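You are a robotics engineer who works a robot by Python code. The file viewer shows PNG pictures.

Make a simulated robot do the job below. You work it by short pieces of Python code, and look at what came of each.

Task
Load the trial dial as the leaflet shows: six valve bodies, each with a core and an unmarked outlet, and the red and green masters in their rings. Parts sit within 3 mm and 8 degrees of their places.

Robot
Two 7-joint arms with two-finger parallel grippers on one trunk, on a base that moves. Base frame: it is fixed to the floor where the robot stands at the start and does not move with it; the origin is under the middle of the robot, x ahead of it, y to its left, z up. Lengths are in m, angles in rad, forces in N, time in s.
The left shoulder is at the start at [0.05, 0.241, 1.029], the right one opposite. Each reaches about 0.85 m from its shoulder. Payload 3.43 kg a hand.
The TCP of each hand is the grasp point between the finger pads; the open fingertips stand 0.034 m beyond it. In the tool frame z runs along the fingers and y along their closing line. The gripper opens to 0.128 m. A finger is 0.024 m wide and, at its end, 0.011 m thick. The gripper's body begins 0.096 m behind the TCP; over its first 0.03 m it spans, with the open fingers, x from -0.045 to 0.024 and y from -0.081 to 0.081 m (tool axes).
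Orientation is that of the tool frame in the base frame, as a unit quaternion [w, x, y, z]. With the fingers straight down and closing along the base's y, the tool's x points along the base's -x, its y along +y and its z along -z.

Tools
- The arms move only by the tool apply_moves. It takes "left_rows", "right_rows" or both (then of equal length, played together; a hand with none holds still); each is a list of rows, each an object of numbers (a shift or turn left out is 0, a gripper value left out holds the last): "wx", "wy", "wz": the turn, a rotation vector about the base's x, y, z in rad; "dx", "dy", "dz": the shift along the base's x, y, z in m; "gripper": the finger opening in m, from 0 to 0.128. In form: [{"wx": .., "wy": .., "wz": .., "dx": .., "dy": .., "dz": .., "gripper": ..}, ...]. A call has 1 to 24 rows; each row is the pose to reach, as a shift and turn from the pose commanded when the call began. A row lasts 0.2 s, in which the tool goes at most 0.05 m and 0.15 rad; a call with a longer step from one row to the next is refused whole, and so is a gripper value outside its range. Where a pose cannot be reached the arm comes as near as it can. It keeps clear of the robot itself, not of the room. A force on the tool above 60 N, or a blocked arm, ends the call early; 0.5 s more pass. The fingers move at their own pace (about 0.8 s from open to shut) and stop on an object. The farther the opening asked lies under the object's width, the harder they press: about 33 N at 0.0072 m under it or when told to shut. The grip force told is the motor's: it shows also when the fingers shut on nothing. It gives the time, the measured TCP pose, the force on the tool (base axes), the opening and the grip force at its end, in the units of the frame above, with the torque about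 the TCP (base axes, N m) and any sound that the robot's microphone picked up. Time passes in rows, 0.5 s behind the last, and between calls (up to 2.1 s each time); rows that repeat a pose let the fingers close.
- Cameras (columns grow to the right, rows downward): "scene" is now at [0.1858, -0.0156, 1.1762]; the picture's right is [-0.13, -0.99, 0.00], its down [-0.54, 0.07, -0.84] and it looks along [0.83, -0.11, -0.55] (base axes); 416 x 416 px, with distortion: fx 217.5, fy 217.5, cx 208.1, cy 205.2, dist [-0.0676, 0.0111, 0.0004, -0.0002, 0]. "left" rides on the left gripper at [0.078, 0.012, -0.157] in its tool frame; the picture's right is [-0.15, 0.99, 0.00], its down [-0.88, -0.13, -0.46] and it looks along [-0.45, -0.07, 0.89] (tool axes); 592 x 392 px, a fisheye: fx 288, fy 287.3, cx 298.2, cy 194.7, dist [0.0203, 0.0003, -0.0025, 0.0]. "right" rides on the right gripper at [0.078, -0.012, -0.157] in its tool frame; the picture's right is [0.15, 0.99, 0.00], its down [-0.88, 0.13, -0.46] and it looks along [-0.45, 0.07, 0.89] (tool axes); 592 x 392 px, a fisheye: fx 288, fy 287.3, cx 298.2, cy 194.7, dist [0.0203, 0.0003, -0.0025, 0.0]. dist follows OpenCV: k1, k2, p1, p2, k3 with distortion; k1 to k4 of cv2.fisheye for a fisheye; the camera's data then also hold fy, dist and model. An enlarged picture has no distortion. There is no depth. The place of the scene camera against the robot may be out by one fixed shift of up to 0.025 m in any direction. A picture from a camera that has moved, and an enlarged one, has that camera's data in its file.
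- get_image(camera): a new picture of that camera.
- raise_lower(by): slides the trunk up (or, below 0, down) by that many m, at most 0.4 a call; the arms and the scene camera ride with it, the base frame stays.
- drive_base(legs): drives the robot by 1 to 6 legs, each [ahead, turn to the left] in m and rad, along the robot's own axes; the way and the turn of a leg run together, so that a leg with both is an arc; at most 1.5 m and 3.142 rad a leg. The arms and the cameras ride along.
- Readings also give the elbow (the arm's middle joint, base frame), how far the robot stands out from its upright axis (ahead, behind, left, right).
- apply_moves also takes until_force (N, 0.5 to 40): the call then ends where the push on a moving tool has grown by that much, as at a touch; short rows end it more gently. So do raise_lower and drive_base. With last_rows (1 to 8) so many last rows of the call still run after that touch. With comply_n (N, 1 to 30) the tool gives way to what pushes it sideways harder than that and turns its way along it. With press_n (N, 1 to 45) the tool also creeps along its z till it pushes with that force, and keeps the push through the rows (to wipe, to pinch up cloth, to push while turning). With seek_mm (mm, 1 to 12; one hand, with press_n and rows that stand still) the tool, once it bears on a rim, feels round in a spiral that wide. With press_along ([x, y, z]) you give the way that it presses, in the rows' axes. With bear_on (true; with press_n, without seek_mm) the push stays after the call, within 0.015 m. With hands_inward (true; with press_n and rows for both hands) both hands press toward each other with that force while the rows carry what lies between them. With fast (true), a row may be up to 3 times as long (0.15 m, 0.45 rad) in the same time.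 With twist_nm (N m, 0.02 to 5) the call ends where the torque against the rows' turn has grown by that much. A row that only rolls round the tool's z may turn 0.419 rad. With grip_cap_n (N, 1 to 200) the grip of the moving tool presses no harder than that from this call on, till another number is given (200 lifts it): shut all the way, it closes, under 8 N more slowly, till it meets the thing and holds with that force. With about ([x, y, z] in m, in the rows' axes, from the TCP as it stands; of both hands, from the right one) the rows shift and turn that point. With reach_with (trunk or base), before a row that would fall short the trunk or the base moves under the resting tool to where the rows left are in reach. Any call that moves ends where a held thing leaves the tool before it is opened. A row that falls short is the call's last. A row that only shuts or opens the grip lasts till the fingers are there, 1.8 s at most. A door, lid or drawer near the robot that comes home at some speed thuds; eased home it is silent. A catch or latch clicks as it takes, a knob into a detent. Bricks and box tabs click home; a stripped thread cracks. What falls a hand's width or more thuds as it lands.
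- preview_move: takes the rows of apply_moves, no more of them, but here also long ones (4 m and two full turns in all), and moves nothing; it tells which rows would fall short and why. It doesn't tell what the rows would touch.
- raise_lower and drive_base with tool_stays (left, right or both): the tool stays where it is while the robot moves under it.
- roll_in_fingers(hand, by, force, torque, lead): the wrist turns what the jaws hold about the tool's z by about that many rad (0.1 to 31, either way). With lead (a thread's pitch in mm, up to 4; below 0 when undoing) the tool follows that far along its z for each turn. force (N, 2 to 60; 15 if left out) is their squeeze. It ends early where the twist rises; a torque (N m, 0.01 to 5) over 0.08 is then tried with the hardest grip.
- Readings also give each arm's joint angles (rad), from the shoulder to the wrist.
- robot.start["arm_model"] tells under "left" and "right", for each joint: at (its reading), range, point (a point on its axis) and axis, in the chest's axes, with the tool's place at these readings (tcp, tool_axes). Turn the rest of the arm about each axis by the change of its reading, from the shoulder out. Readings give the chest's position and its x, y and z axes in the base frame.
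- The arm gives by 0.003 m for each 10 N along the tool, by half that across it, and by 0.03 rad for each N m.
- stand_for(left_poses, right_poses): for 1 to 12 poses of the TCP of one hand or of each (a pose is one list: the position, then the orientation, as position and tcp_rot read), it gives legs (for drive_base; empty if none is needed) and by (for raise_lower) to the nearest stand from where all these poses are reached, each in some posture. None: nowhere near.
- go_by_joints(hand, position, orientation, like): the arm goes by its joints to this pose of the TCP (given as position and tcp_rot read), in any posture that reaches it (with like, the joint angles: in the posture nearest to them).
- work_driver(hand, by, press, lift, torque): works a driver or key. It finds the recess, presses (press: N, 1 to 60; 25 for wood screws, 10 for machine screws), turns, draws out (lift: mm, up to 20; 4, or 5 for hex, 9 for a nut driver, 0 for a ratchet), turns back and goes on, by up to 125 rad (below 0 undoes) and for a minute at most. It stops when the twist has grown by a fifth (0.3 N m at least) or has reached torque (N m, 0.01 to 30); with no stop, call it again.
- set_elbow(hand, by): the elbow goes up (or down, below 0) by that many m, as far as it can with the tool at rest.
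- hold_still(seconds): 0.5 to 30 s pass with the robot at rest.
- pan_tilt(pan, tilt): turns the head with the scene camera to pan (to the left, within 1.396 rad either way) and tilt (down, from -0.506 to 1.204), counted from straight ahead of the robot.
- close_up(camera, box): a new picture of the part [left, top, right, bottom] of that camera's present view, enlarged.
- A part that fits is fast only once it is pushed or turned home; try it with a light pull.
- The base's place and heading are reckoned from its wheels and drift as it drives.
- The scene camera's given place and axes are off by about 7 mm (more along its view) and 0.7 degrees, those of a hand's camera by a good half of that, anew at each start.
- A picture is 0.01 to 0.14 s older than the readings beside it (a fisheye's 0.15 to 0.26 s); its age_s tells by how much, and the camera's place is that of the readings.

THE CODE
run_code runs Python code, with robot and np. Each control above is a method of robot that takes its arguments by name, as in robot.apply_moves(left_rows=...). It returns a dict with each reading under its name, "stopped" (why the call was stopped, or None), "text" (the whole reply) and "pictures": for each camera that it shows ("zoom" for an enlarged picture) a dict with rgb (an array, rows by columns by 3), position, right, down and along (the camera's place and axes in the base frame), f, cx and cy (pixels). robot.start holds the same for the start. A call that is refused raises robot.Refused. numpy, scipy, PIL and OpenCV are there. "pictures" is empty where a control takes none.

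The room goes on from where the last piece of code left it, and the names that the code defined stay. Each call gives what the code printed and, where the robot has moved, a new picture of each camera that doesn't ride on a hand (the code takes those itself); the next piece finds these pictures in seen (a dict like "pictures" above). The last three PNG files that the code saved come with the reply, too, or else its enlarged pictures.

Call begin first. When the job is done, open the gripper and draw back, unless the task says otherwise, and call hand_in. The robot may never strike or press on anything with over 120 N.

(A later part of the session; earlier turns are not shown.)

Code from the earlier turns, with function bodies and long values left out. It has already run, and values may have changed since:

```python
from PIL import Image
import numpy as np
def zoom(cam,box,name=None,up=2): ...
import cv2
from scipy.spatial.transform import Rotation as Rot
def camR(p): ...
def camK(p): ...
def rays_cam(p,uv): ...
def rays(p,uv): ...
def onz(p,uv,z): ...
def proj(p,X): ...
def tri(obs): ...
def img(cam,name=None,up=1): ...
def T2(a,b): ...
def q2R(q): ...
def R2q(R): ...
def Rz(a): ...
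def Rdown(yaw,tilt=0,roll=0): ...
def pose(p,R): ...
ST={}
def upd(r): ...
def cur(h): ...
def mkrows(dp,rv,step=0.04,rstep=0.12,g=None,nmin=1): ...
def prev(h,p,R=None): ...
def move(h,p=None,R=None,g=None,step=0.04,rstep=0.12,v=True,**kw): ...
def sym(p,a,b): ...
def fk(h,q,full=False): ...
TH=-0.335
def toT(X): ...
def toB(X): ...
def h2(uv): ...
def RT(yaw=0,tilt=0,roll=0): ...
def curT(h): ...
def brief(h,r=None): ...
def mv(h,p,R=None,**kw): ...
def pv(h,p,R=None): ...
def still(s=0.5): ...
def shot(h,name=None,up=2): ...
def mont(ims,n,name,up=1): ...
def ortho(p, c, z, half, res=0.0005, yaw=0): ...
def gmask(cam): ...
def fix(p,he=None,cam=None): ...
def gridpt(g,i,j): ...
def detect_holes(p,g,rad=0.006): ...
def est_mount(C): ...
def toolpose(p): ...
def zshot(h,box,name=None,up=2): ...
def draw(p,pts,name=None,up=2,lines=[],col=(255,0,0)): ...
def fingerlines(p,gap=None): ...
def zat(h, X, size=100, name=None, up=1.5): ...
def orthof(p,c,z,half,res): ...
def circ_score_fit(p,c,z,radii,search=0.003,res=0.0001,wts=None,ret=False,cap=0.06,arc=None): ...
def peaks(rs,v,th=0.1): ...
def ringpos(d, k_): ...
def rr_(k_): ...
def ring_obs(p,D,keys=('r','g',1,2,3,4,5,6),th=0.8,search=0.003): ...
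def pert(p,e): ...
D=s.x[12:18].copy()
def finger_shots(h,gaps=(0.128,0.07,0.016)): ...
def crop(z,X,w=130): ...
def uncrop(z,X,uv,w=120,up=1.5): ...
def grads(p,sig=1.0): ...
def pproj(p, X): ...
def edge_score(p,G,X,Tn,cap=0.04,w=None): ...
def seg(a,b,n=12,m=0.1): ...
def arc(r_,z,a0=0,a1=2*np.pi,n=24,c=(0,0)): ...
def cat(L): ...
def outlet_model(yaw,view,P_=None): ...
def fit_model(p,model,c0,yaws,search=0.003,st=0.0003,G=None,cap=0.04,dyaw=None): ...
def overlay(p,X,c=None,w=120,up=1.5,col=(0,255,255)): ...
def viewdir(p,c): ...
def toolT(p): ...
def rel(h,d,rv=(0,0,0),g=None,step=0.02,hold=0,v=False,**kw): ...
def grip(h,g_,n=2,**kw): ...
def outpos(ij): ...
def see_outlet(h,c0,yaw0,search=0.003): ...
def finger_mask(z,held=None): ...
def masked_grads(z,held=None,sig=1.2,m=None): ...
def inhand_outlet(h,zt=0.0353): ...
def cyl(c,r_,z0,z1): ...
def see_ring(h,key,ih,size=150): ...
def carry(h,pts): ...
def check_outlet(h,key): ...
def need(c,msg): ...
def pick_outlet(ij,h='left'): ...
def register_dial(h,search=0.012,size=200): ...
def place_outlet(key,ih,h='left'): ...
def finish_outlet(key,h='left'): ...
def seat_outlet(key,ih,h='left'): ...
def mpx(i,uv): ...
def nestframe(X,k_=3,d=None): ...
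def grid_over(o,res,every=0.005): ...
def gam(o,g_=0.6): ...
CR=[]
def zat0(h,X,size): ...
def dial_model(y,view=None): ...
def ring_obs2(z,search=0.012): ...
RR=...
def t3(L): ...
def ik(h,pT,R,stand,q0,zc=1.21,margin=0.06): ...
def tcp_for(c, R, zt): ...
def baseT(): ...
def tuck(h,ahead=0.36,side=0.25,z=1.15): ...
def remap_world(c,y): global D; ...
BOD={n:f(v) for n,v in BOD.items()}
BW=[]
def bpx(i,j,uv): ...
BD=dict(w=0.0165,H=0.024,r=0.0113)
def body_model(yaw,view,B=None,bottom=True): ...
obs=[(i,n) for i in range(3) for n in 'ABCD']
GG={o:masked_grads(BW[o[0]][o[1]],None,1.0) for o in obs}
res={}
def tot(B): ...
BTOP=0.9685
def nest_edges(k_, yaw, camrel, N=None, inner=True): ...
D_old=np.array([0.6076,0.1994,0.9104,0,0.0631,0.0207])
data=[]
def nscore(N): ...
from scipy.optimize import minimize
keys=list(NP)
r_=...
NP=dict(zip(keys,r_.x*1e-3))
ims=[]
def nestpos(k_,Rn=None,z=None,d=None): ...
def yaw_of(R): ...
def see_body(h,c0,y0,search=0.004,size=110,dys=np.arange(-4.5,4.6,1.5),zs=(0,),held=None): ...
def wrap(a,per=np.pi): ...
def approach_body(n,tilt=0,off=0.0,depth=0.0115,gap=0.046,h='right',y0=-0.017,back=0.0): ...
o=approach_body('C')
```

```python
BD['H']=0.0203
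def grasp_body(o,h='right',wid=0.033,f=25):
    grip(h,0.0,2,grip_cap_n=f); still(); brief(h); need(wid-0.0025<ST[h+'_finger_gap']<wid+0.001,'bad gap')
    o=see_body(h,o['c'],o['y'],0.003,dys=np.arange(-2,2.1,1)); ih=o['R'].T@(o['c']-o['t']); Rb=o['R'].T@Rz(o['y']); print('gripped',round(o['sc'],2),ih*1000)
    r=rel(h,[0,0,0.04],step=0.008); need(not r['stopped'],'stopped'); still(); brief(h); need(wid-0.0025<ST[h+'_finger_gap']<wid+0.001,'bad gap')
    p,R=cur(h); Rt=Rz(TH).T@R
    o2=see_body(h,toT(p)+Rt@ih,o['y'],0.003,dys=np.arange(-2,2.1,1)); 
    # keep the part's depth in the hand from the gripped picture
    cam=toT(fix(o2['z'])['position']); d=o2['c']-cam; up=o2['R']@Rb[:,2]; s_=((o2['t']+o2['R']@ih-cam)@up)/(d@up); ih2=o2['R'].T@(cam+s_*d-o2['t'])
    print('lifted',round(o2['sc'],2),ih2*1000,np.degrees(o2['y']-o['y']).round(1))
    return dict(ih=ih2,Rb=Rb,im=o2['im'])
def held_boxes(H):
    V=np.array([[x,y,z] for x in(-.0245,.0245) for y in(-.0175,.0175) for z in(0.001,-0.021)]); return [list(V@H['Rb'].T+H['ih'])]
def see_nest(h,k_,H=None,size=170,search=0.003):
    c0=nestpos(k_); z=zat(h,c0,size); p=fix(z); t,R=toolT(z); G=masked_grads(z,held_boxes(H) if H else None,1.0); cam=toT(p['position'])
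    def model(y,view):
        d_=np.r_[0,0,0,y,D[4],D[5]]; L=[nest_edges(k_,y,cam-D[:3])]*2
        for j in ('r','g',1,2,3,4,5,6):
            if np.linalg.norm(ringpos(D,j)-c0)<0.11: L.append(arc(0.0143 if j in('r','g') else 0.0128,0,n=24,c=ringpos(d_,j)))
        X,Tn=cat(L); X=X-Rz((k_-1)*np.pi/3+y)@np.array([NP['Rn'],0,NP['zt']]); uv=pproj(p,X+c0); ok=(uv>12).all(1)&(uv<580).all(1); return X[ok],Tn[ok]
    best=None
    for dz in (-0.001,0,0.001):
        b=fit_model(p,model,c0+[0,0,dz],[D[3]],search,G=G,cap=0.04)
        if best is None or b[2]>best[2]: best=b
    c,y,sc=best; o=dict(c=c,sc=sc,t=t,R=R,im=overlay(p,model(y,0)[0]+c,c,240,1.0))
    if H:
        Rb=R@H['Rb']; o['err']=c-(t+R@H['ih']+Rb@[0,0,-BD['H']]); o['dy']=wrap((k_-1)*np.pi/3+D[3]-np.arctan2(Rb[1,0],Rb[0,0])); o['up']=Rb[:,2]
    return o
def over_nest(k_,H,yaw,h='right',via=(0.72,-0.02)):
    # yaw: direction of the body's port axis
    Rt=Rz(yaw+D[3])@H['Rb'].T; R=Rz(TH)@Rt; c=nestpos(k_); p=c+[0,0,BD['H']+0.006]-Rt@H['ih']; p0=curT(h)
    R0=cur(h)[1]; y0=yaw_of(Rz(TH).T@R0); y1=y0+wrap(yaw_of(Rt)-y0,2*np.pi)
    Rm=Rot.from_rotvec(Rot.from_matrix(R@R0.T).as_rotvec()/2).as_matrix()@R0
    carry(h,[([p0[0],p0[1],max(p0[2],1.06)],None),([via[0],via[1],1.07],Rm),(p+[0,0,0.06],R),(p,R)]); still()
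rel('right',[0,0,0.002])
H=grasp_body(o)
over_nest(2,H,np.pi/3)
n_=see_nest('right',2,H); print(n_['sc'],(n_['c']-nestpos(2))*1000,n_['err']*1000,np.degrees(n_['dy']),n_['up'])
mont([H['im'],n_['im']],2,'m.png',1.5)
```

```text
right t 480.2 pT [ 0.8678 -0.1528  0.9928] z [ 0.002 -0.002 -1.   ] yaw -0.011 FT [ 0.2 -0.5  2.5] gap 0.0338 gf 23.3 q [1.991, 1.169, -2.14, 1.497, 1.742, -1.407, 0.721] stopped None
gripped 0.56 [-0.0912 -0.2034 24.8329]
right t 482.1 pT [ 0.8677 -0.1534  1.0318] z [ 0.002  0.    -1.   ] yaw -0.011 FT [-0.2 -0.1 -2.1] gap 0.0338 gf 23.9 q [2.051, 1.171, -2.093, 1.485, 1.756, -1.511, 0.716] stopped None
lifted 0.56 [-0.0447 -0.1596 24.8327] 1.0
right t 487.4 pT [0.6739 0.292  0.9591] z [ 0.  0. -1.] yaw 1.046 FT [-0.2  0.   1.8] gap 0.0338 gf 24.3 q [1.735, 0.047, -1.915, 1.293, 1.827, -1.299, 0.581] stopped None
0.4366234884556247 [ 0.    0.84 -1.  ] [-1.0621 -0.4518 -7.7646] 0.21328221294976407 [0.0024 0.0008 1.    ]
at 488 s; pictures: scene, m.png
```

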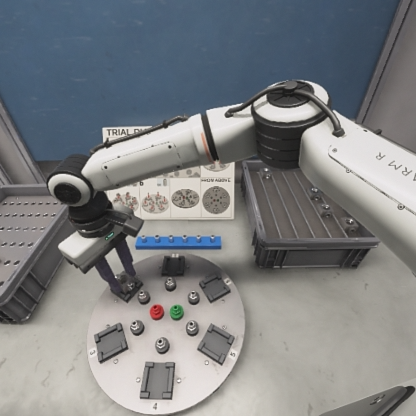

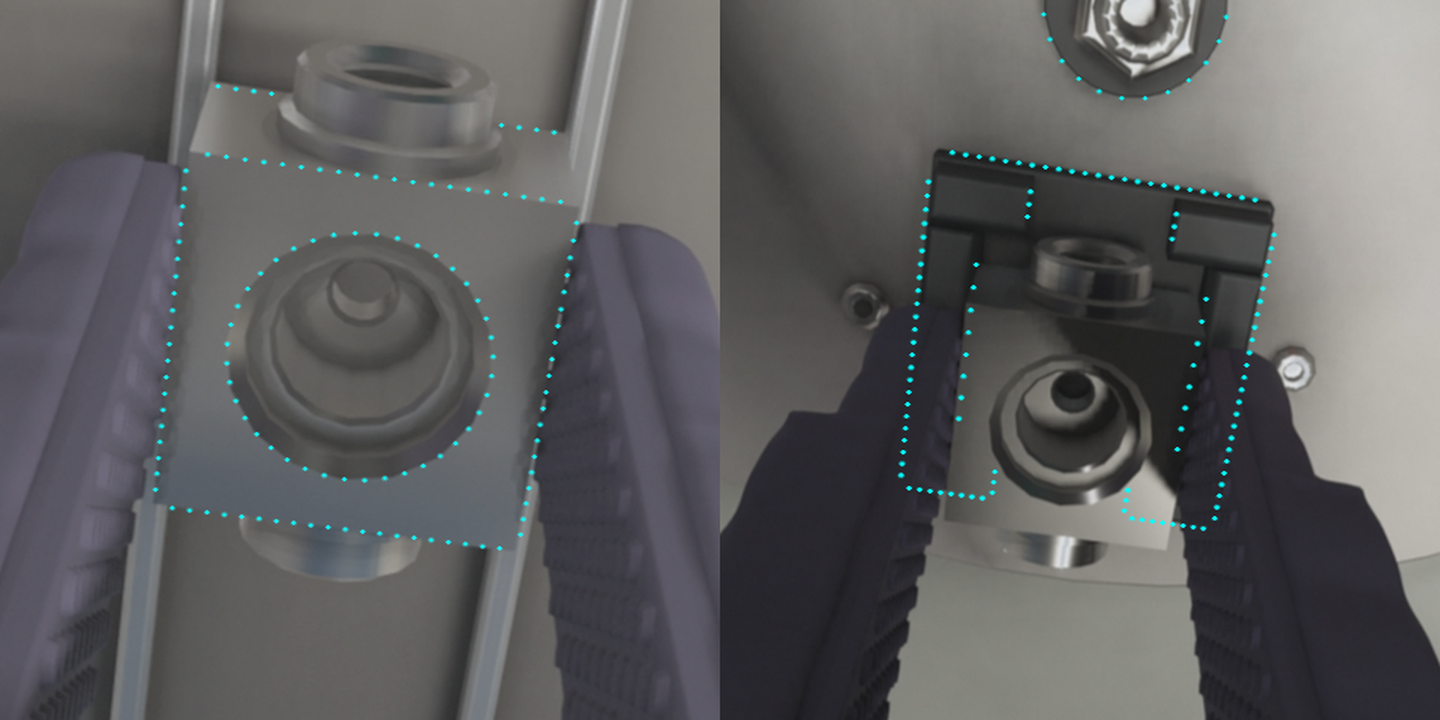

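```python
def align_nest(k_,H,h='right',tol=0.0005):
    for it in range(4):
        n_=see_nest(h,k_,H); e=n_['err']; print('nest',k_,round(n_['sc'],2),(n_['c']-nestpos(k_))*1000,e*1000,np.degrees(n_['dy']).round(2),n_['up'])
        need(n_['sc']>0.2 and np.abs(e[:2]).max()<0.0055,'nest not found')
        if np.linalg.norm(e[:2])<tol and abs(n_['dy'])<0.012: break
        rel(h,[e[0]*0.8,e[1]*0.8,-0.0008 if e[2]<-0.004 else 0],rv=[0,0,n_['dy'] if abs(n_['dy'])>0.008 else 0],about=[float(x) for x in toB(n_['R']@H['ih'])]); still()
    return n_
n_=align_nest(2,H)
r=rel('right',[0,0,n_['err'][2]-0.010],step=0.001,until_force=5); print(r['stopped']); still(); brief('right')
n2=see_nest('right',2,H); print(n2['err']*1000)
z=zoom('scene',[90,250,160,320]); mont([n_['im'],n2['im'],cv2.resize(z['rgb'],(480,480))],3,'m.png',1.2)
```

```text
nest 2 0.44 [ 0.    0.84 -1.  ] [-1.0621 -0.4518 -7.7646] 0.21 [0.0024 0.0008 1.    ]
nest 2 0.42 [ 0.06  2.46 -1.  ] [-0.4951 -0.0406 -7.4918] 0.13 [-0.0001 -0.0013  1.    ]
stopped in row 6 (right hand): the force on the tool changed by as much as was asked; the commanded pose now lies on the row's line, as far along as the tool got
right t 490.9 pT [0.6724 0.2904 0.9562] z [-0.003  0.    -1.   ] yaw 1.050 FT [-0.7 -1.1 -2.5] gap 0.0338 gf 23.7 q [1.73, 0.054, -1.915, 1.307, 1.82, -1.293, 0.586] stopped None
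[ 0.0455  1.1623 -4.5748]
at 491 s; pictures: scene, m.png
```

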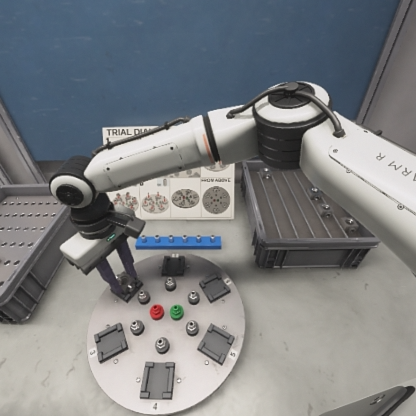

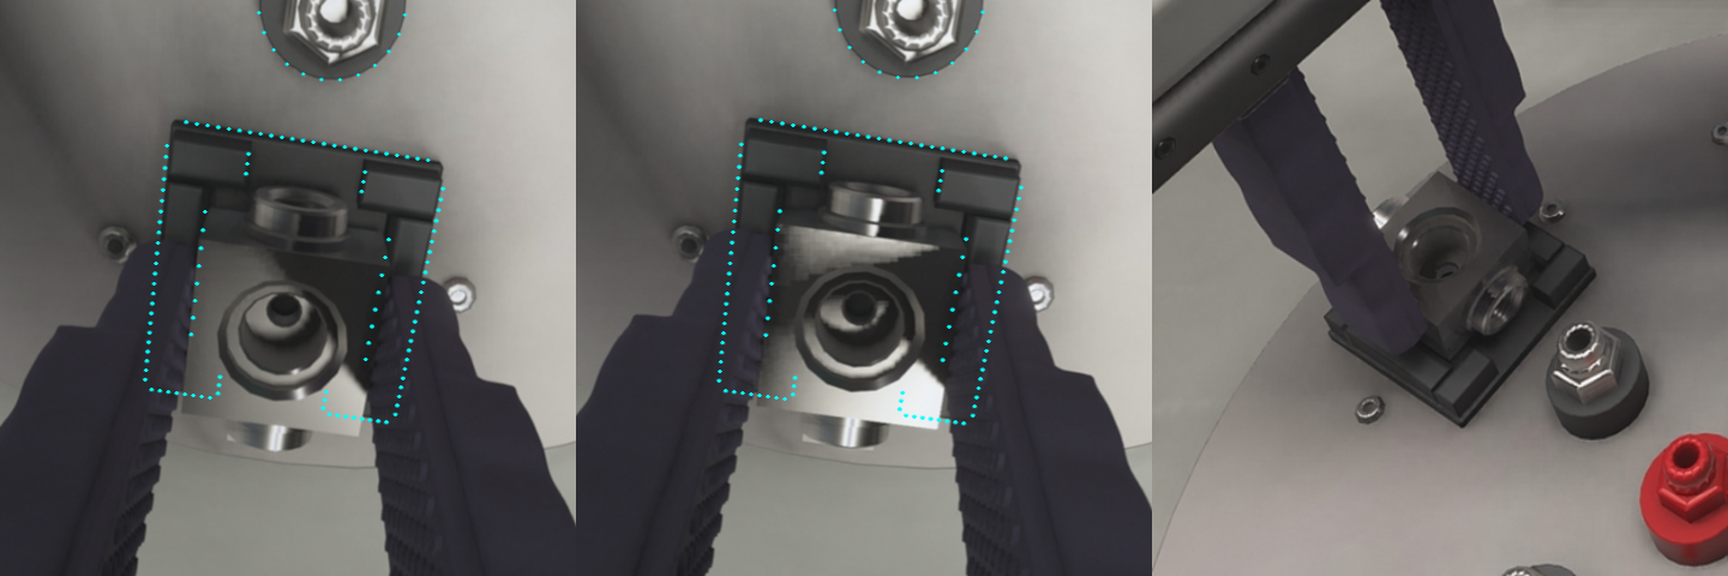

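```python
print(ST['text'])
Rl=RT(-0.9,0.75); pl=[0.57,0.44,0.98]
print(pv('left',pl,Rl))
zr=zshot('right',[235,115,355,235],'r.png',1.5)
```

```text
time: 490.9
left_position: [0.5919, 0.3268, 1.1276]
left_tcp_rot: [0.001, 0.167, 0.986, 0.002]
left_contact_force: [-0.3, -0.4, 0.4]
left_mean force: [0.2, 0.29, 0.17]
left_torque: [-0.02, 0.02, 0.0]
left_finger_gap: 0.1281
left_gripper_force: 0.1
left_joint angles: [1.724, 1.162, -1.272, 2.021, 1.824, -1.936, 0.469]
left_elbow: [0.3816, 0.5132, 1.2545]
right_position: [0.7305, 0.0532, 0.9562]
right_tcp_rot: [-0.001, -0.35, 0.937, 0.001]
right_contact_force: [-1.0, -0.8, -2.5]
right_mean force: [-0.64, 0.85, -2.37]
right_torque: [0.04, 0.06, -0.01]
right_finger_gap: 0.0338
right_gripper_force: 23.7
right_joint angles: [1.73, 0.054, -1.915, 1.307, 1.82, -1.293, 0.586]
right_elbow: [0.6313, -0.2207, 1.2688]
trunk travel left (down, up): [-0.398, 0.004]
robot x, y, heading: [0.25, -0.0216, 0.111]
stands out: [0.54, 0.28, 0.585, 0.306]
chest position: [0.252, -0.0224, 1.2267]
chest axes: [[0.9942, 0.1074, -0.0001], [-0.1074, 0.9942, -0.0001], [0.0001, 0.0001, 1.0]]
head pan, tilt: [-0.45, 0.698]
stops so far: 1
every row is in reach
at 491 s; pictures: scene, r.png
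```

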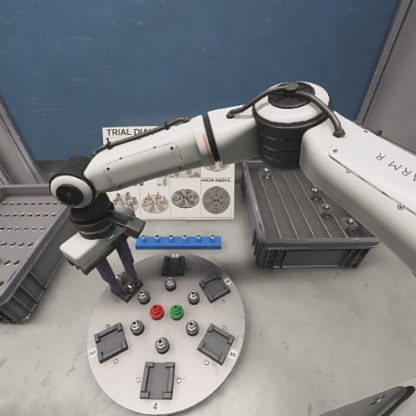

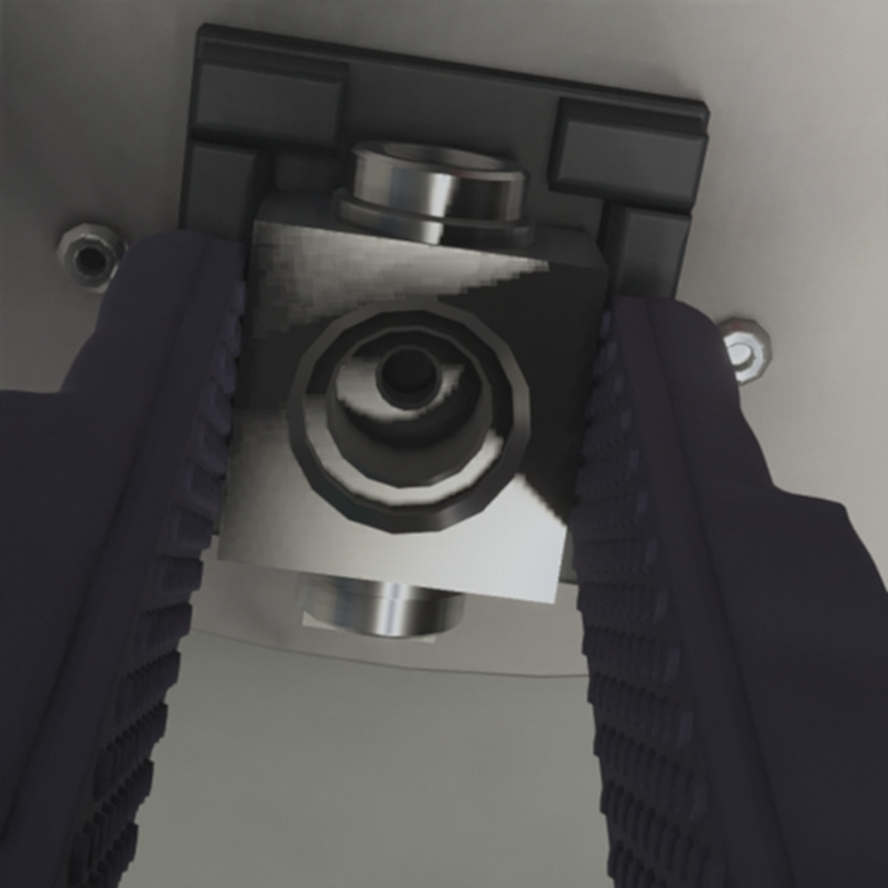

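```python
Rl=RT(-0.65,0.85); pl=[0.50,0.41,0.98]
s_=pv('left',pl,Rl); print(s_)
if 'every' in s_:
    mv('left',[0.47,0.44,1.06],RT(-0.5,0.5)); mv('left',pl,Rl); still()
    A=shot('left','l.png'); ZL=zat('left',nestpos(2)+[0,0,0.01],70,'a.png',2)
```

```text
every row is in reach
left t 492.4 pT [0.47   0.4389 1.0618] z [ 0.42  -0.229 -0.878] yaw -0.500 FT [-0.2 -0.1 -0.6] gap 0.1281 gf 0.1 q [1.45, 1.504, -1.274, 2.363, 1.731, -1.204, -0.082] stopped None
left t 493.7 pT [0.4982 0.4102 0.9804] z [ 0.603 -0.453 -0.656] yaw -0.644 FT [ 1.   0.1 -0.5] gap 0.1281 gf 0.0 q [1.15, 1.552, -1.51, 2.286, 1.813, -0.532, -0.648] stopped None
at 494 s; pictures: scene, l.png, a.png
```

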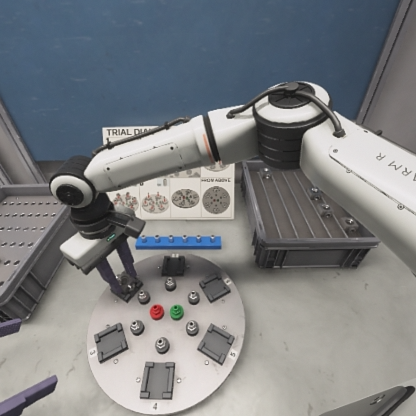

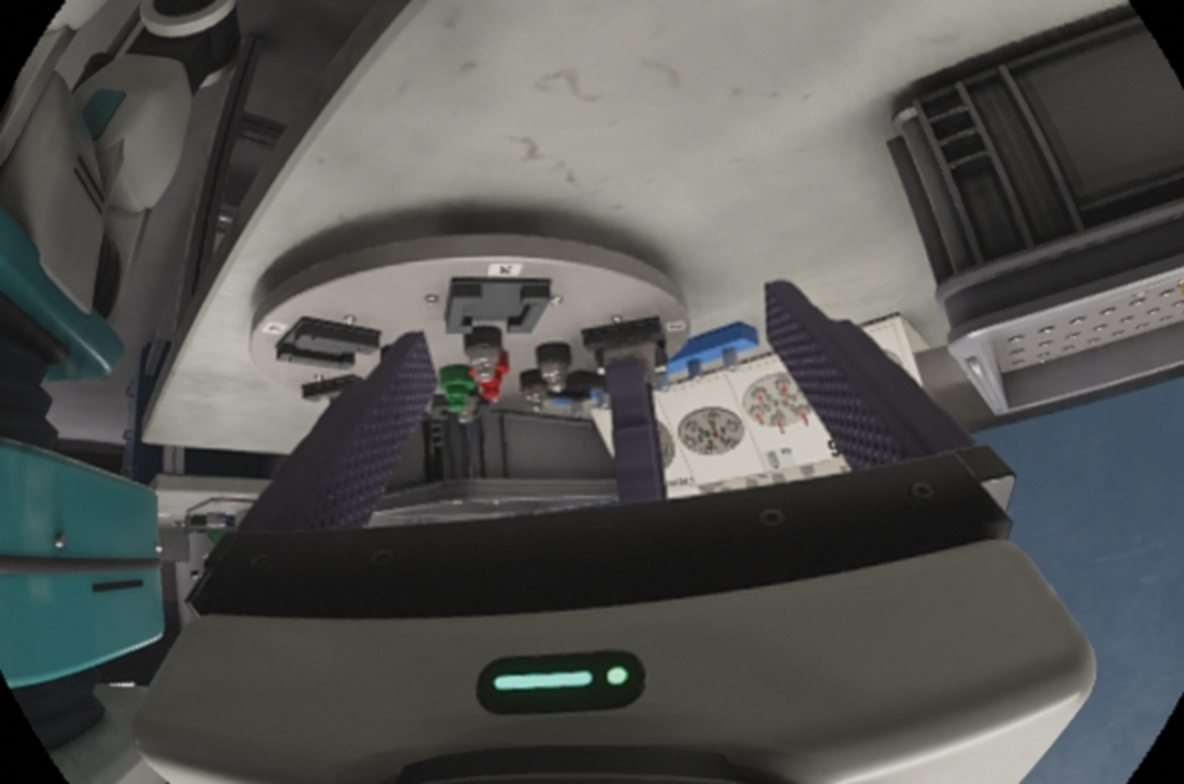

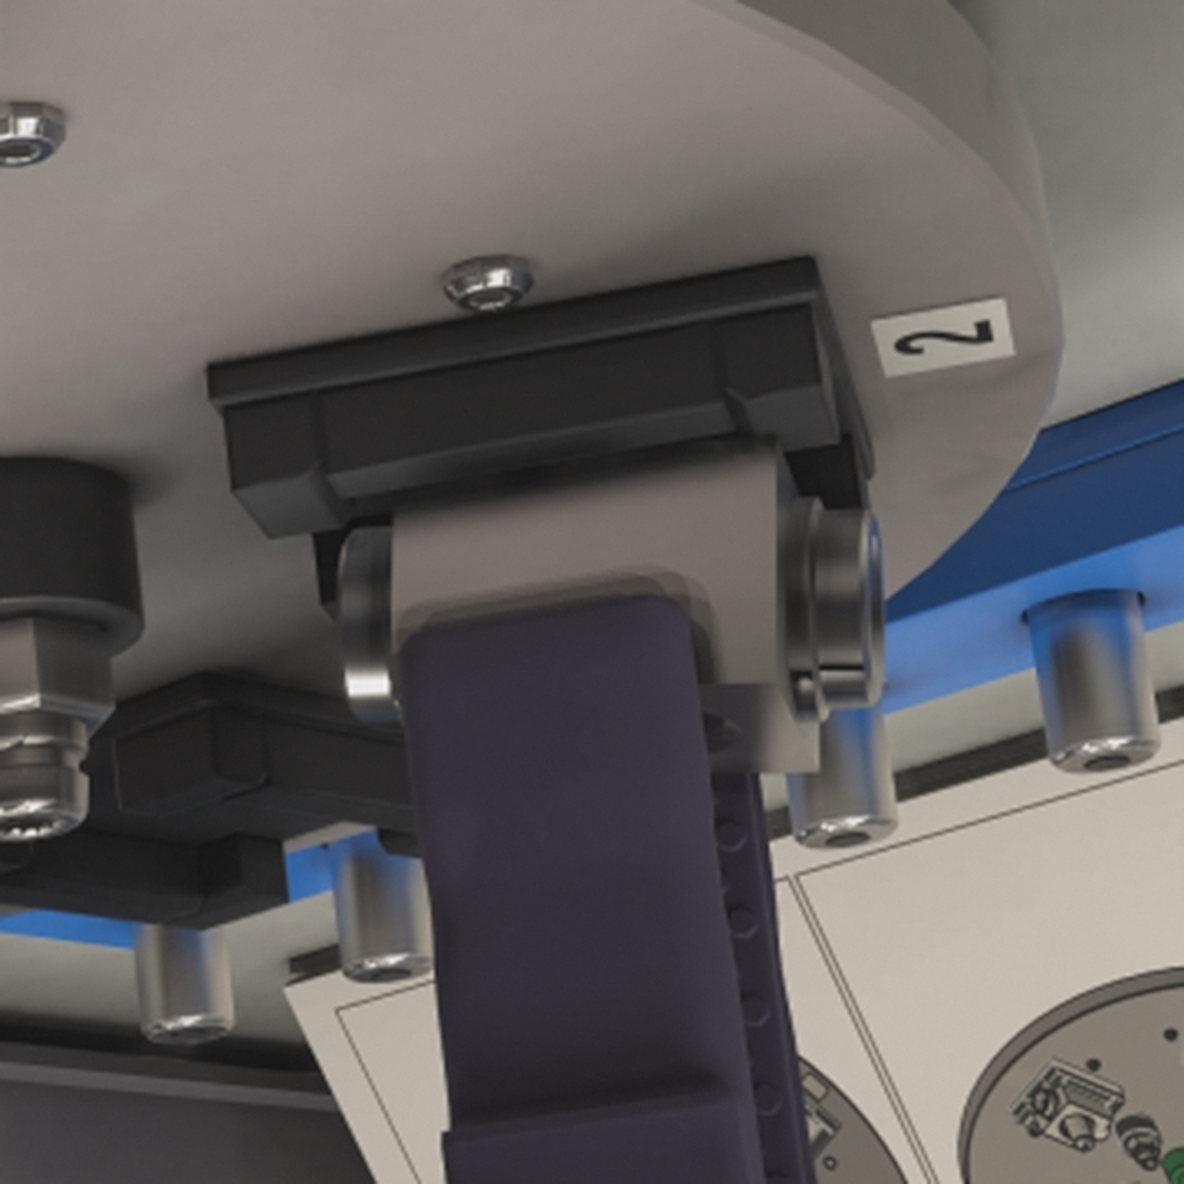

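```python
def up_(uv,k_): return (np.array(uv,float)+0.5)/k_-0.5
pr=fix(zr); pl_=fix(ZL)
for n,a,b in [('outer L',(555,602),(778,684)),('outer R',(219,560),(820,771)),('screw',(737,352),(490,297)),('nest base corner',(709,104),(208,366))]:
    X,e=tri([(pr,up_(a,1.5)),(pl_,up_(b,2))]); print(n,nestframe(toT(X),2)*1000,np.round(np.array(e)*1000,1))
cs=np.array([up_(u,1.5) for u in [(256,222),(607,265),(555,602),(219,560)]])
K=np.array([[pr['f'],0,pr['cx']],[0,pr['f'],pr['cy']],[0,0,1]])
t,R=toolT(zr); print('tip',nestframe(t+R[:,2]*0.034,2)*1000)
for w in (0.033,0.034,0.035):
    obj=np.array([[-1,-1,0],[-1,1,0],[1,1,0],[1,-1,0]])*w/2
    ok,rv,tv,er=cv2.solvePnPGeneric(obj,cs,K,None,flags=cv2.SOLVEPNP_IPPE)
    for a,b,e_ in zip(rv,tv,er):
        Rw=Rz(TH).T@camR(pr)@Rot.from_rotvec(a.ravel()).as_matrix(); cw=toT(pr['position']+camR(pr)@b.ravel())
        print(w,nestframe(cw,2)*1000,(Rz(np.pi/3).T@Rw[:,2]).round(3),e_)
```

```text
outer L [134.0476  16.5214 930.9548] [0.4 0.4]
outer R [134.306  -16.4851 931.0421] [0.3 0.3]
screw [116.459   35.2195 898.8   ] [0.1 0.1]
nest base corner [ 90.3527  26.8945 897.4158] [0.5 0.5]
tip [117.0231  -0.2245 921.2123]
0.033 [117.6863  -0.1323 927.8011] [-0.182  0.022  0.983] [0.7479]
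0.033 [117.124   -0.2921 927.7422] [-0.553 -0.087  0.829] [2.5997]
0.034 [119.9209   0.0934 922.2916] [-0.182  0.022  0.983] [0.7479]
0.034 [119.3416  -0.0713 922.231 ] [-0.553 -0.087  0.829] [2.5997]
0.035 [122.1555   0.3191 916.7822] [-0.182  0.022  0.983] [0.7479]
0.035 [121.5591   0.1495 916.7198] [-0.553 -0.087  0.829] [2.5997]
at 494 s; pictures: none, as the robot has not moved
```

```python
ur=Rz(np.pi/3+D[3])@np.array([1.,0,0])
def side(c,size=70):
    z=zat('left',c,size); return np.ascontiguousarray(z['rgb'][::-1,::-1])
ims=[]
rel('right',-0.004*ur,step=0.001); still(); brief('right'); ims+=[side(nestpos(2)+[0,0,0.01]),zshot('right',[235,115,355,235])['rgb']]
r=rel('right',[0,0,-0.005],step=0.001); still(); brief('right'); print(ST['right_mean force']); ims+=[side(nestpos(2)+[0,0,0.01]),zshot('right',[235,115,355,235])['rgb']]
mont([gam(i,0.75) for i in ims],2,'m.png',1.2)
```

```text
right t 495.7 pT [0.6704 0.2857 0.9551] z [-0.001  0.002 -1.   ] yaw 1.046 FT [-1.3  0.8 -2.3] gap 0.0338 gf 23.8 q [1.733, 0.066, -1.915, 1.333, 1.815, -1.288, 0.602] stopped None
right t 497.3 pT [0.6688 0.2866 0.9526] z [ 0.001  0.006 -1.   ] yaw 1.044 FT [0.1 1.6 1.2] gap 0.0338 gf 23.9 q [1.726, 0.066, -1.916, 1.333, 1.808, -1.283, 0.604] stopped None
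[0.56, 2.5, 1.23]
at 497 s; pictures: scene, m.png
```

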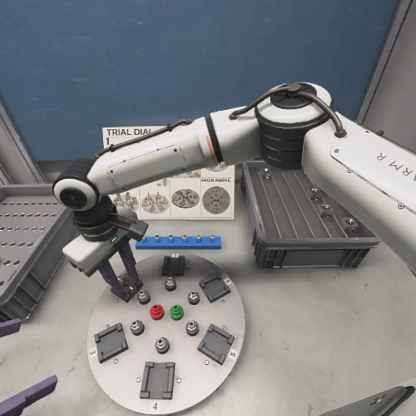

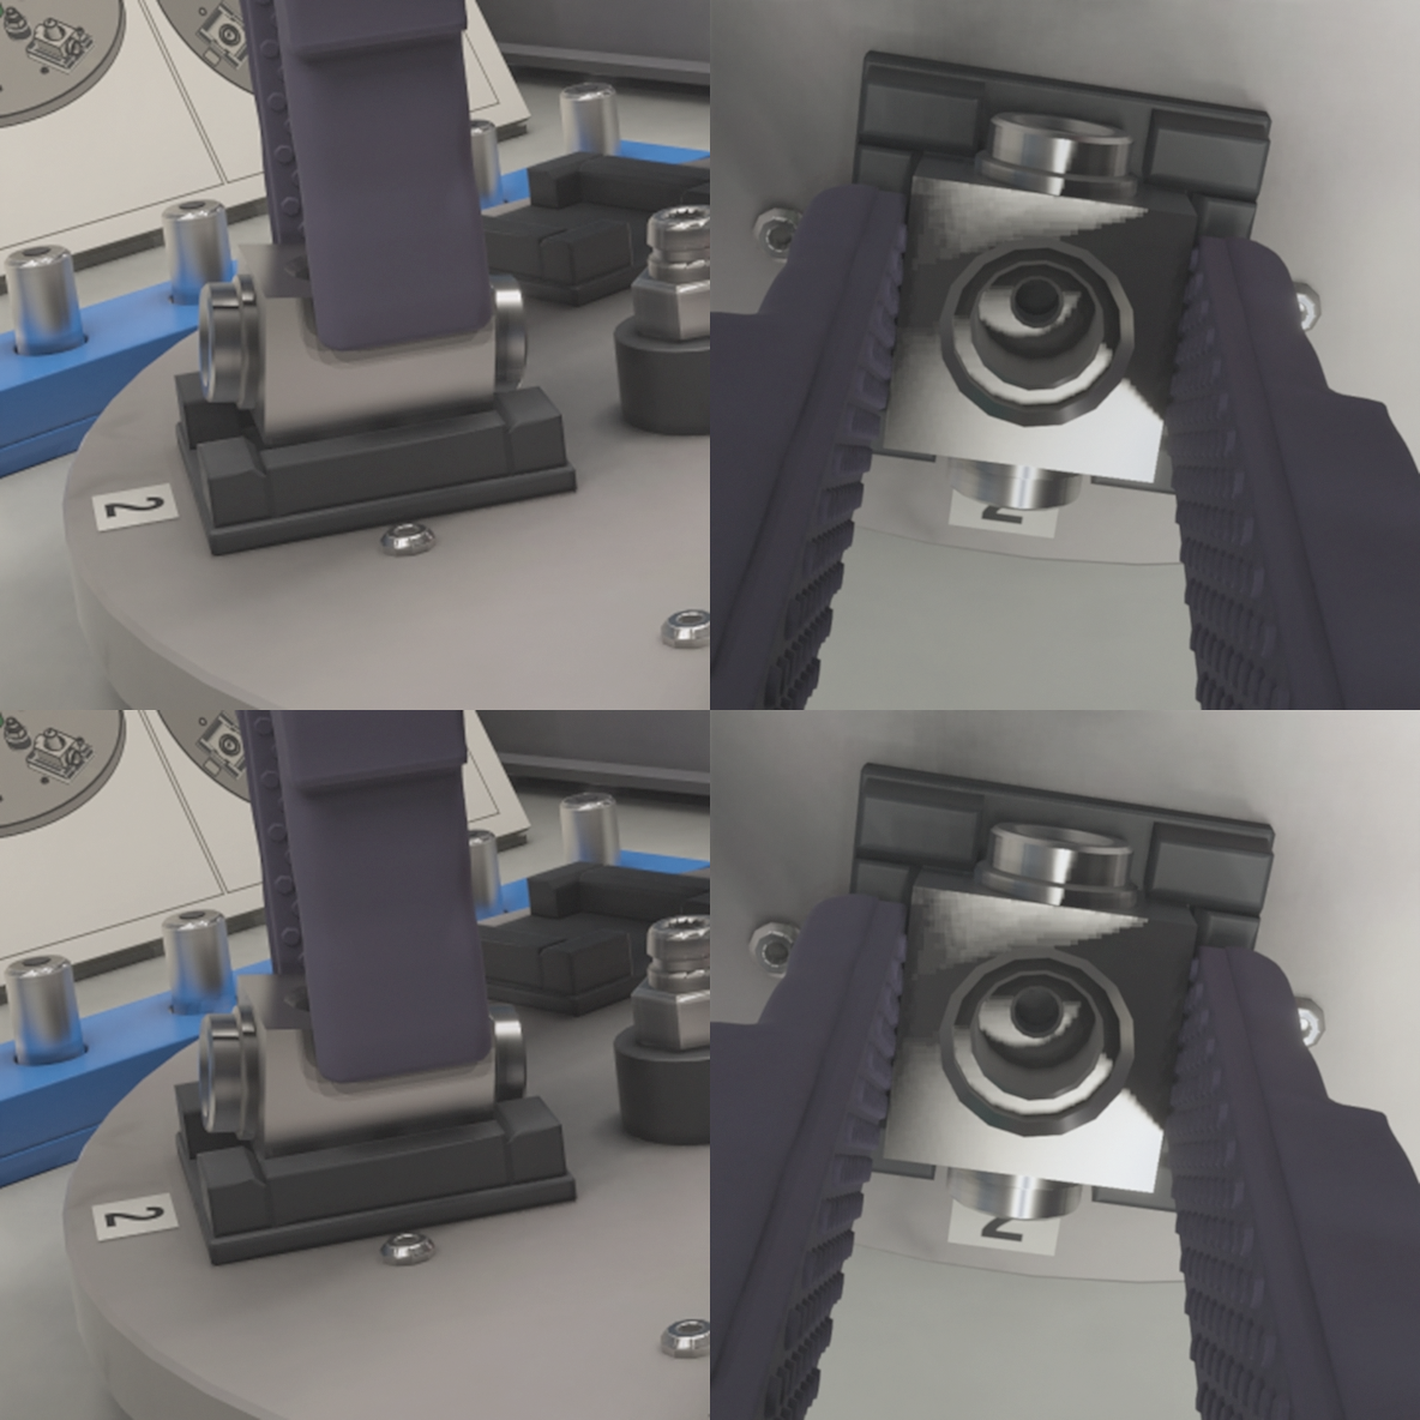

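```python
ut=Rz(np.pi/2)@ur
def fnest(h='right'):
    F=toT(ST.get(h+'_mean force')); return np.array([F@ur,F@ut,F[2]])
ims=[]
rel('right',0.001*ur+0.0004*ut,step=0.001); still(); print(nestframe(curT('right'),2)*1000,fnest())
for i in range(3):
    r=rel('right',[0,0,-0.0012],step=0.0006); still(); print(nestframe(curT('right'),2)*1000,fnest(),ST['right_finger_gap'])
    if fnest()[2]>3: break
ims+=[side(nestpos(2)+[0,0,0.01]),zshot('right',[235,115,355,235])['rgb']]
mont([gam(i,0.75) for i in ims],2,'m.png',1.3)
```

```text
[112.3601   1.4177 952.5   ] [-0.3207  0.1009  2.54  ]
[112.2192   1.4058 952.5   ] [0.3452 0.1141 4.68  ] 0.0338
at 500 s; pictures: scene, m.png
```

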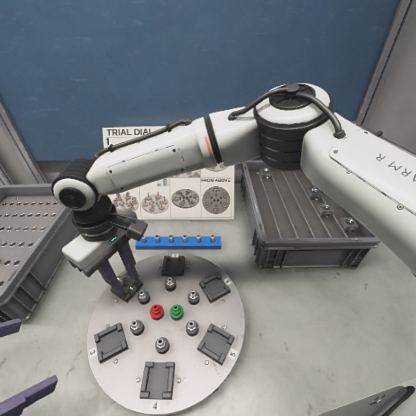

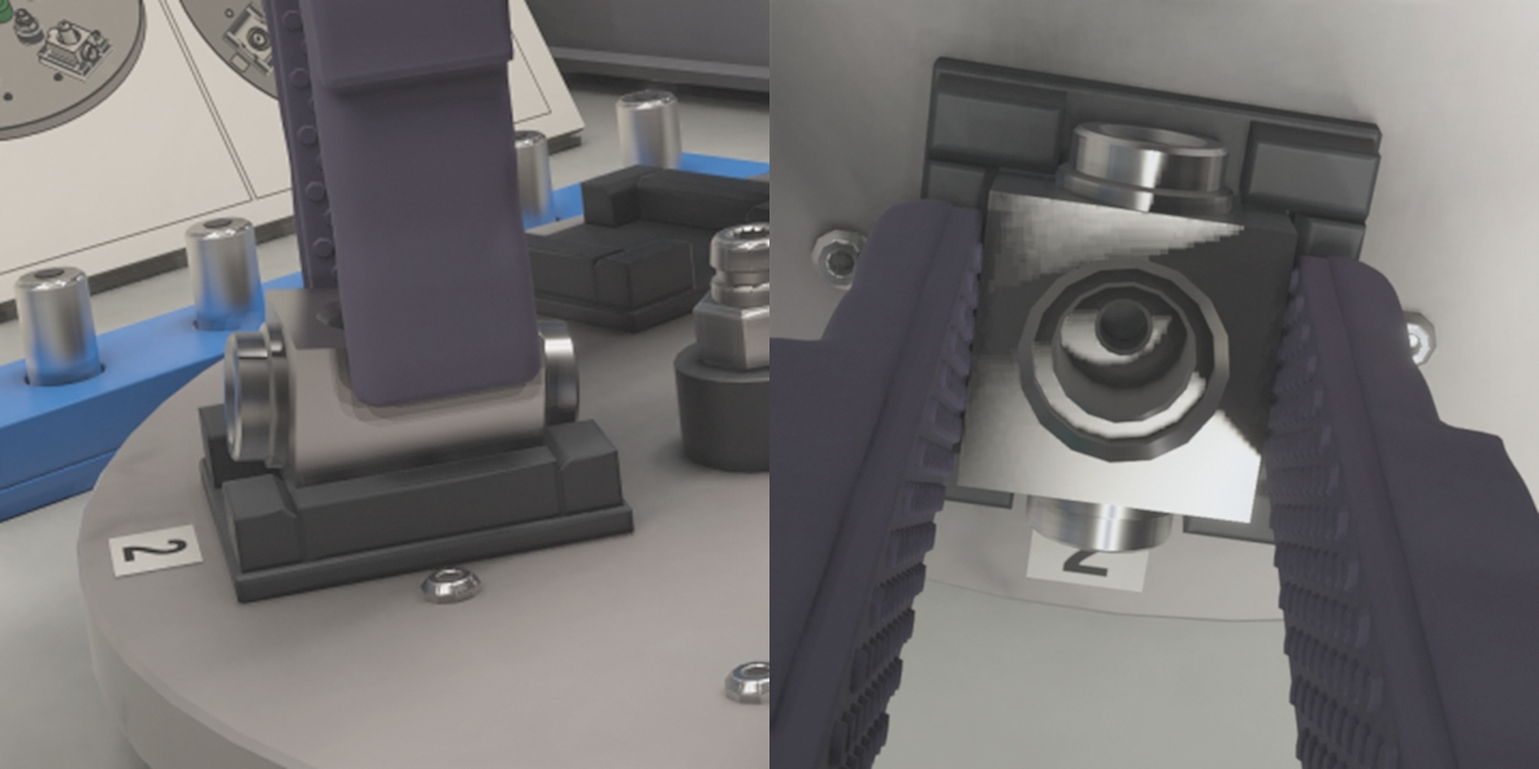

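```python
rel('right',[0,0,0.0015],step=0.001); grip('right',0.040,2); still(); brief('right')
ims=[side(nestpos(2)+[0,0,0.01]),zshot('right',[235,115,355,235])['rgb']]
mont([gam(i,0.75) for i in ims],2,'m.png',1.3)
```

```text
right t 501.9 pT [0.6688 0.2867 0.9526] z [-0.001  0.004 -1.   ] yaw 1.046 FT [ 0.6 -0.8 -0.2] gap 0.0401 gf 0.0 q [1.724, 0.065, -1.915, 1.328, 1.808, -1.288, 0.6] stopped None
at 502 s; pictures: scene, m.png
```

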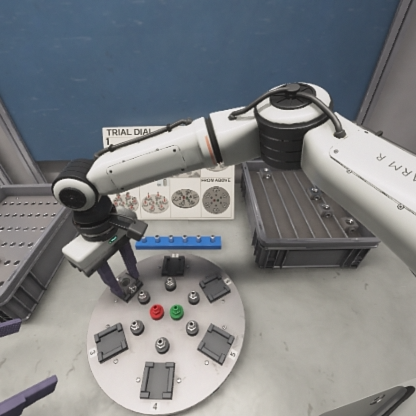

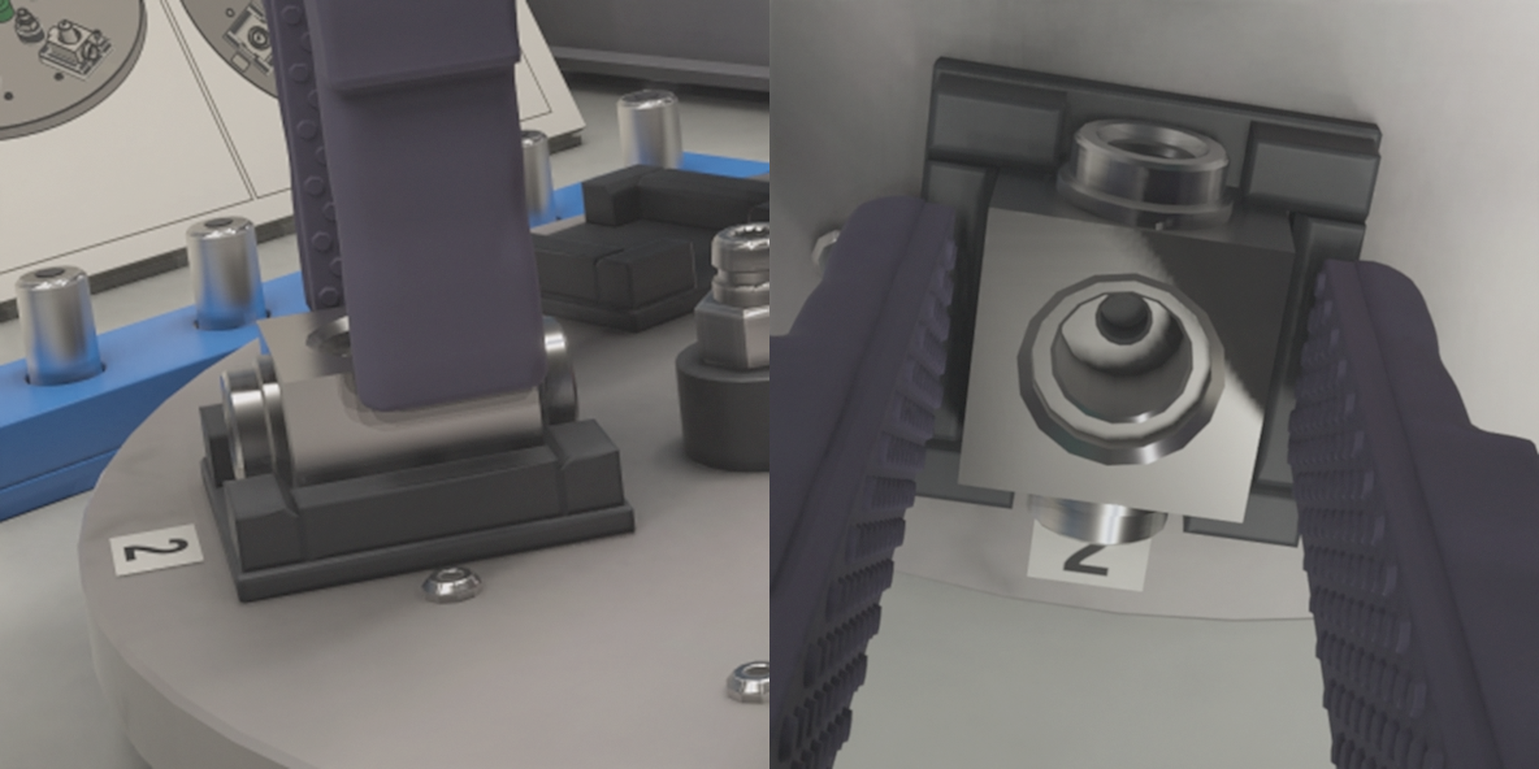

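```python
rel('right',[0,0,0.04],step=0.01); still()
def fit_body_z(z,k_,zs=np.arange(0.917,0.9245,0.001)):
    p=fix(z); G=masked_grads(z,None,1.0); out=[]
    for zz in zs: out.append(fit_model(p,lambda y,v:body_model(y,v,bottom=False),nestpos(k_,z=zz),(k_-1)*np.pi/3+D[3]+np.radians(np.arange(-3,3.1,1.5)),0.003,0.0004,G=G,cap=0.02))
    return max(out,key=lambda b:b[2])
zR=zat('right',nestpos(2,z=0.92),110); zL=zat('left',nestpos(2,z=0.915),70)
b=fit_body_z(zR,2); print(nestframe(b[0],2)*1000,np.degrees(b[1]-D[3]),b[2])
mont([gam(overlay(fix(zR),body_model(b[1],viewdir(fix(zR),b[0]))[0]+b[0],b[0],296,1.0),0.75),gam(overlay(fix(zL),body_model(b[1],viewdir(fix(zL),b[0]))[0]+b[0],b[0],296,1.0),0.75)[::-1,::-1]],2,'m.png',1.4)
```

```text
[116.6896   0.1799 924.    ] 59.62499999999999 0.9653024972059944
at 504 s; pictures: scene, m.png
```

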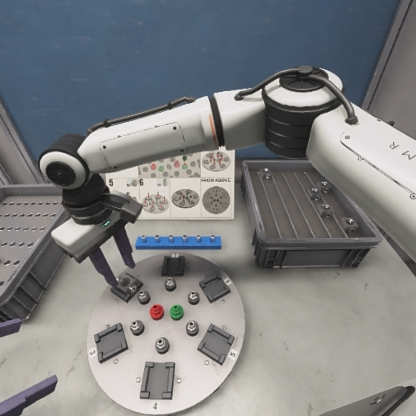

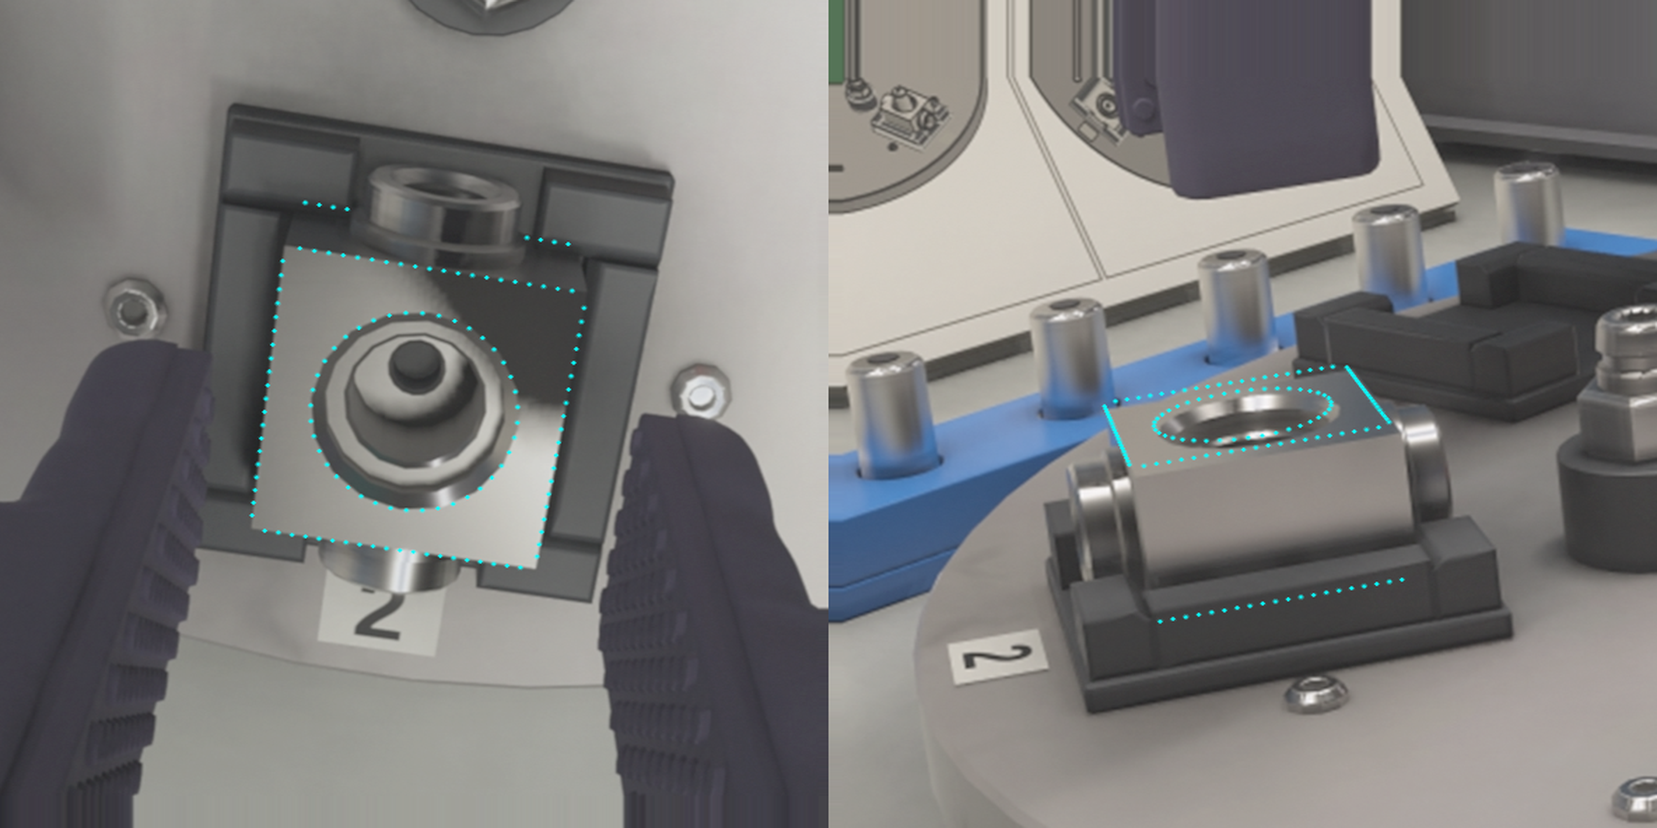

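```python
SEAT=0.9233; BD['H']=0.0205; BH=0.024
carry('left',[([0.45,0.47,1.05],RT(-0.6,0.6))])
carry('right',[([0.67,0.29,1.03],None),([0.72,-0.02,1.07],RT(0.5)),([0.86,-0.22,1.07],RT(0))])
o=approach_body('B',depth=0.0138)
H=grasp_body(o)
def inhand_body(H,h='right',verbose=True):
    z=zshot(h,[238,108,358,228]); p=fix(z); t,R=toolT(z); G=masked_grads(z,None,1.0); Rb=R@H['Rb']; c0=t+R@H['ih']
    def mk(tilt):
        def model(y,v):
            X,Tn=cat([body_model(0,v,bottom=False),arc(0.0026,-0.0175,n=16)]); Rr=Rb@Rz(y)@Rot.from_rotvec(H.get('ax',np.array([0,1.,0]))*tilt).as_matrix(); return X@Rr.T,Tn@Rr.T
        return model
    out=[fit_model(p,mk(a),c0,[0],0.003,0.0005,G=G,cap=0.02)+(a,) for a in np.radians(np.arange(-12,12.1,2))]
    c,y,sc,a=max(out,key=lambda b:b[2]); X=mk(a)(0,np.array([0,0,-1.]))[0]+c
    if verbose: print('in hand: shift',(c-c0)*1000,'tilt',np.degrees(a).round(1),'score',round(sc,2),'gap',ST[h+'_finger_gap'],'F',ST.get(h+'_mean force'))
    return c-c0,a,gam(overlay(p,X,c,240,1.0),0.7)
ims=[H['im']]
for i in range(2):
    still(2.0); ims.append(inhand_body(H)[2])
mont(ims,3,'m.png',1.2)
```

```text
left t 504.6 pT [0.4515 0.4717 1.0485] z [ 0.464 -0.317 -0.827] yaw -0.602 FT [ 1.  -0.4 -0.2] gap 0.1281 gf 0.1 q [1.318, 1.679, -1.267, 2.285, 1.901, -1.058, -0.504] stopped None
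right t 509.3 pT [ 0.862  -0.2207  1.0686] z [-0.006  0.001 -1.   ] yaw -0.001 FT [-0.1  0.1 -0.3] gap 0.0401 gf 0.1 q [2.115, 1.306, -2.005, 1.449, 1.7, -1.686, 0.564] stopped None
right t 511.2 pT [ 0.8721 -0.2393  1.0208] z [ 0.  0. -1.] yaw -0.019 FT [-0.5  0.3 -0.2] gap 0.0459 gf 0.1 q [2.058, 1.323, -2.079, 1.414, 1.689, -1.555, 0.52] stopped None
hover [ 0.8716 -0.2398  0.9685] -1.0 0.89 [ -0.636   -2.5642 -18.19  ] 0.0
low 0.9 [-0.1434 -0.6419 -6.5034] -0.3
down 0.88 [-0.4711  0.0603 13.9917] -0.1
right t 515.3 pT [ 0.8711 -0.2421  0.9879] z [ 0.  0. -1.] yaw -0.019 FT [-0.5 -0.4 -0.8] gap 0.0459 gf 0.0 q [1.984, 1.333, -2.089, 1.417, 1.682, -1.47, 0.517] stopped None
right t 517.0 pT [ 0.8711 -0.2421  0.988 ] z [ 0.  0. -1.] yaw -0.019 FT [ 0.7 -0.3 -0.1] gap 0.0335 gf 24.4 q [1.984, 1.332, -2.089, 1.417, 1.682, -1.47, 0.517] stopped None
gripped 0.53 [ 0.5594 -0.2421 20.0153]
right t 518.9 pT [ 0.8711 -0.2408  1.0283] z [ 0.  0. -1.] yaw -0.019 FT [ 0.  0. -2.] gap 0.0335 gf 24.1 q [2.04, 1.333, -2.037, 1.412, 1.677, -1.578, 0.515] stopped None
lifted 0.44 [ 0.5007 -0.1721 20.0153] -1.0
in hand: shift [ 0.  -0.1  0. ] tilt 2.0 score 0.51 gap 0.0335 F [0.0, -0.01, -1.94]
in hand: shift [ 0.  -0.1  0. ] tilt 2.0 score 0.51 gap 0.0335 F [-0.2, -0.02, -2.14]
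at 523 s; pictures: scene, m.png
```

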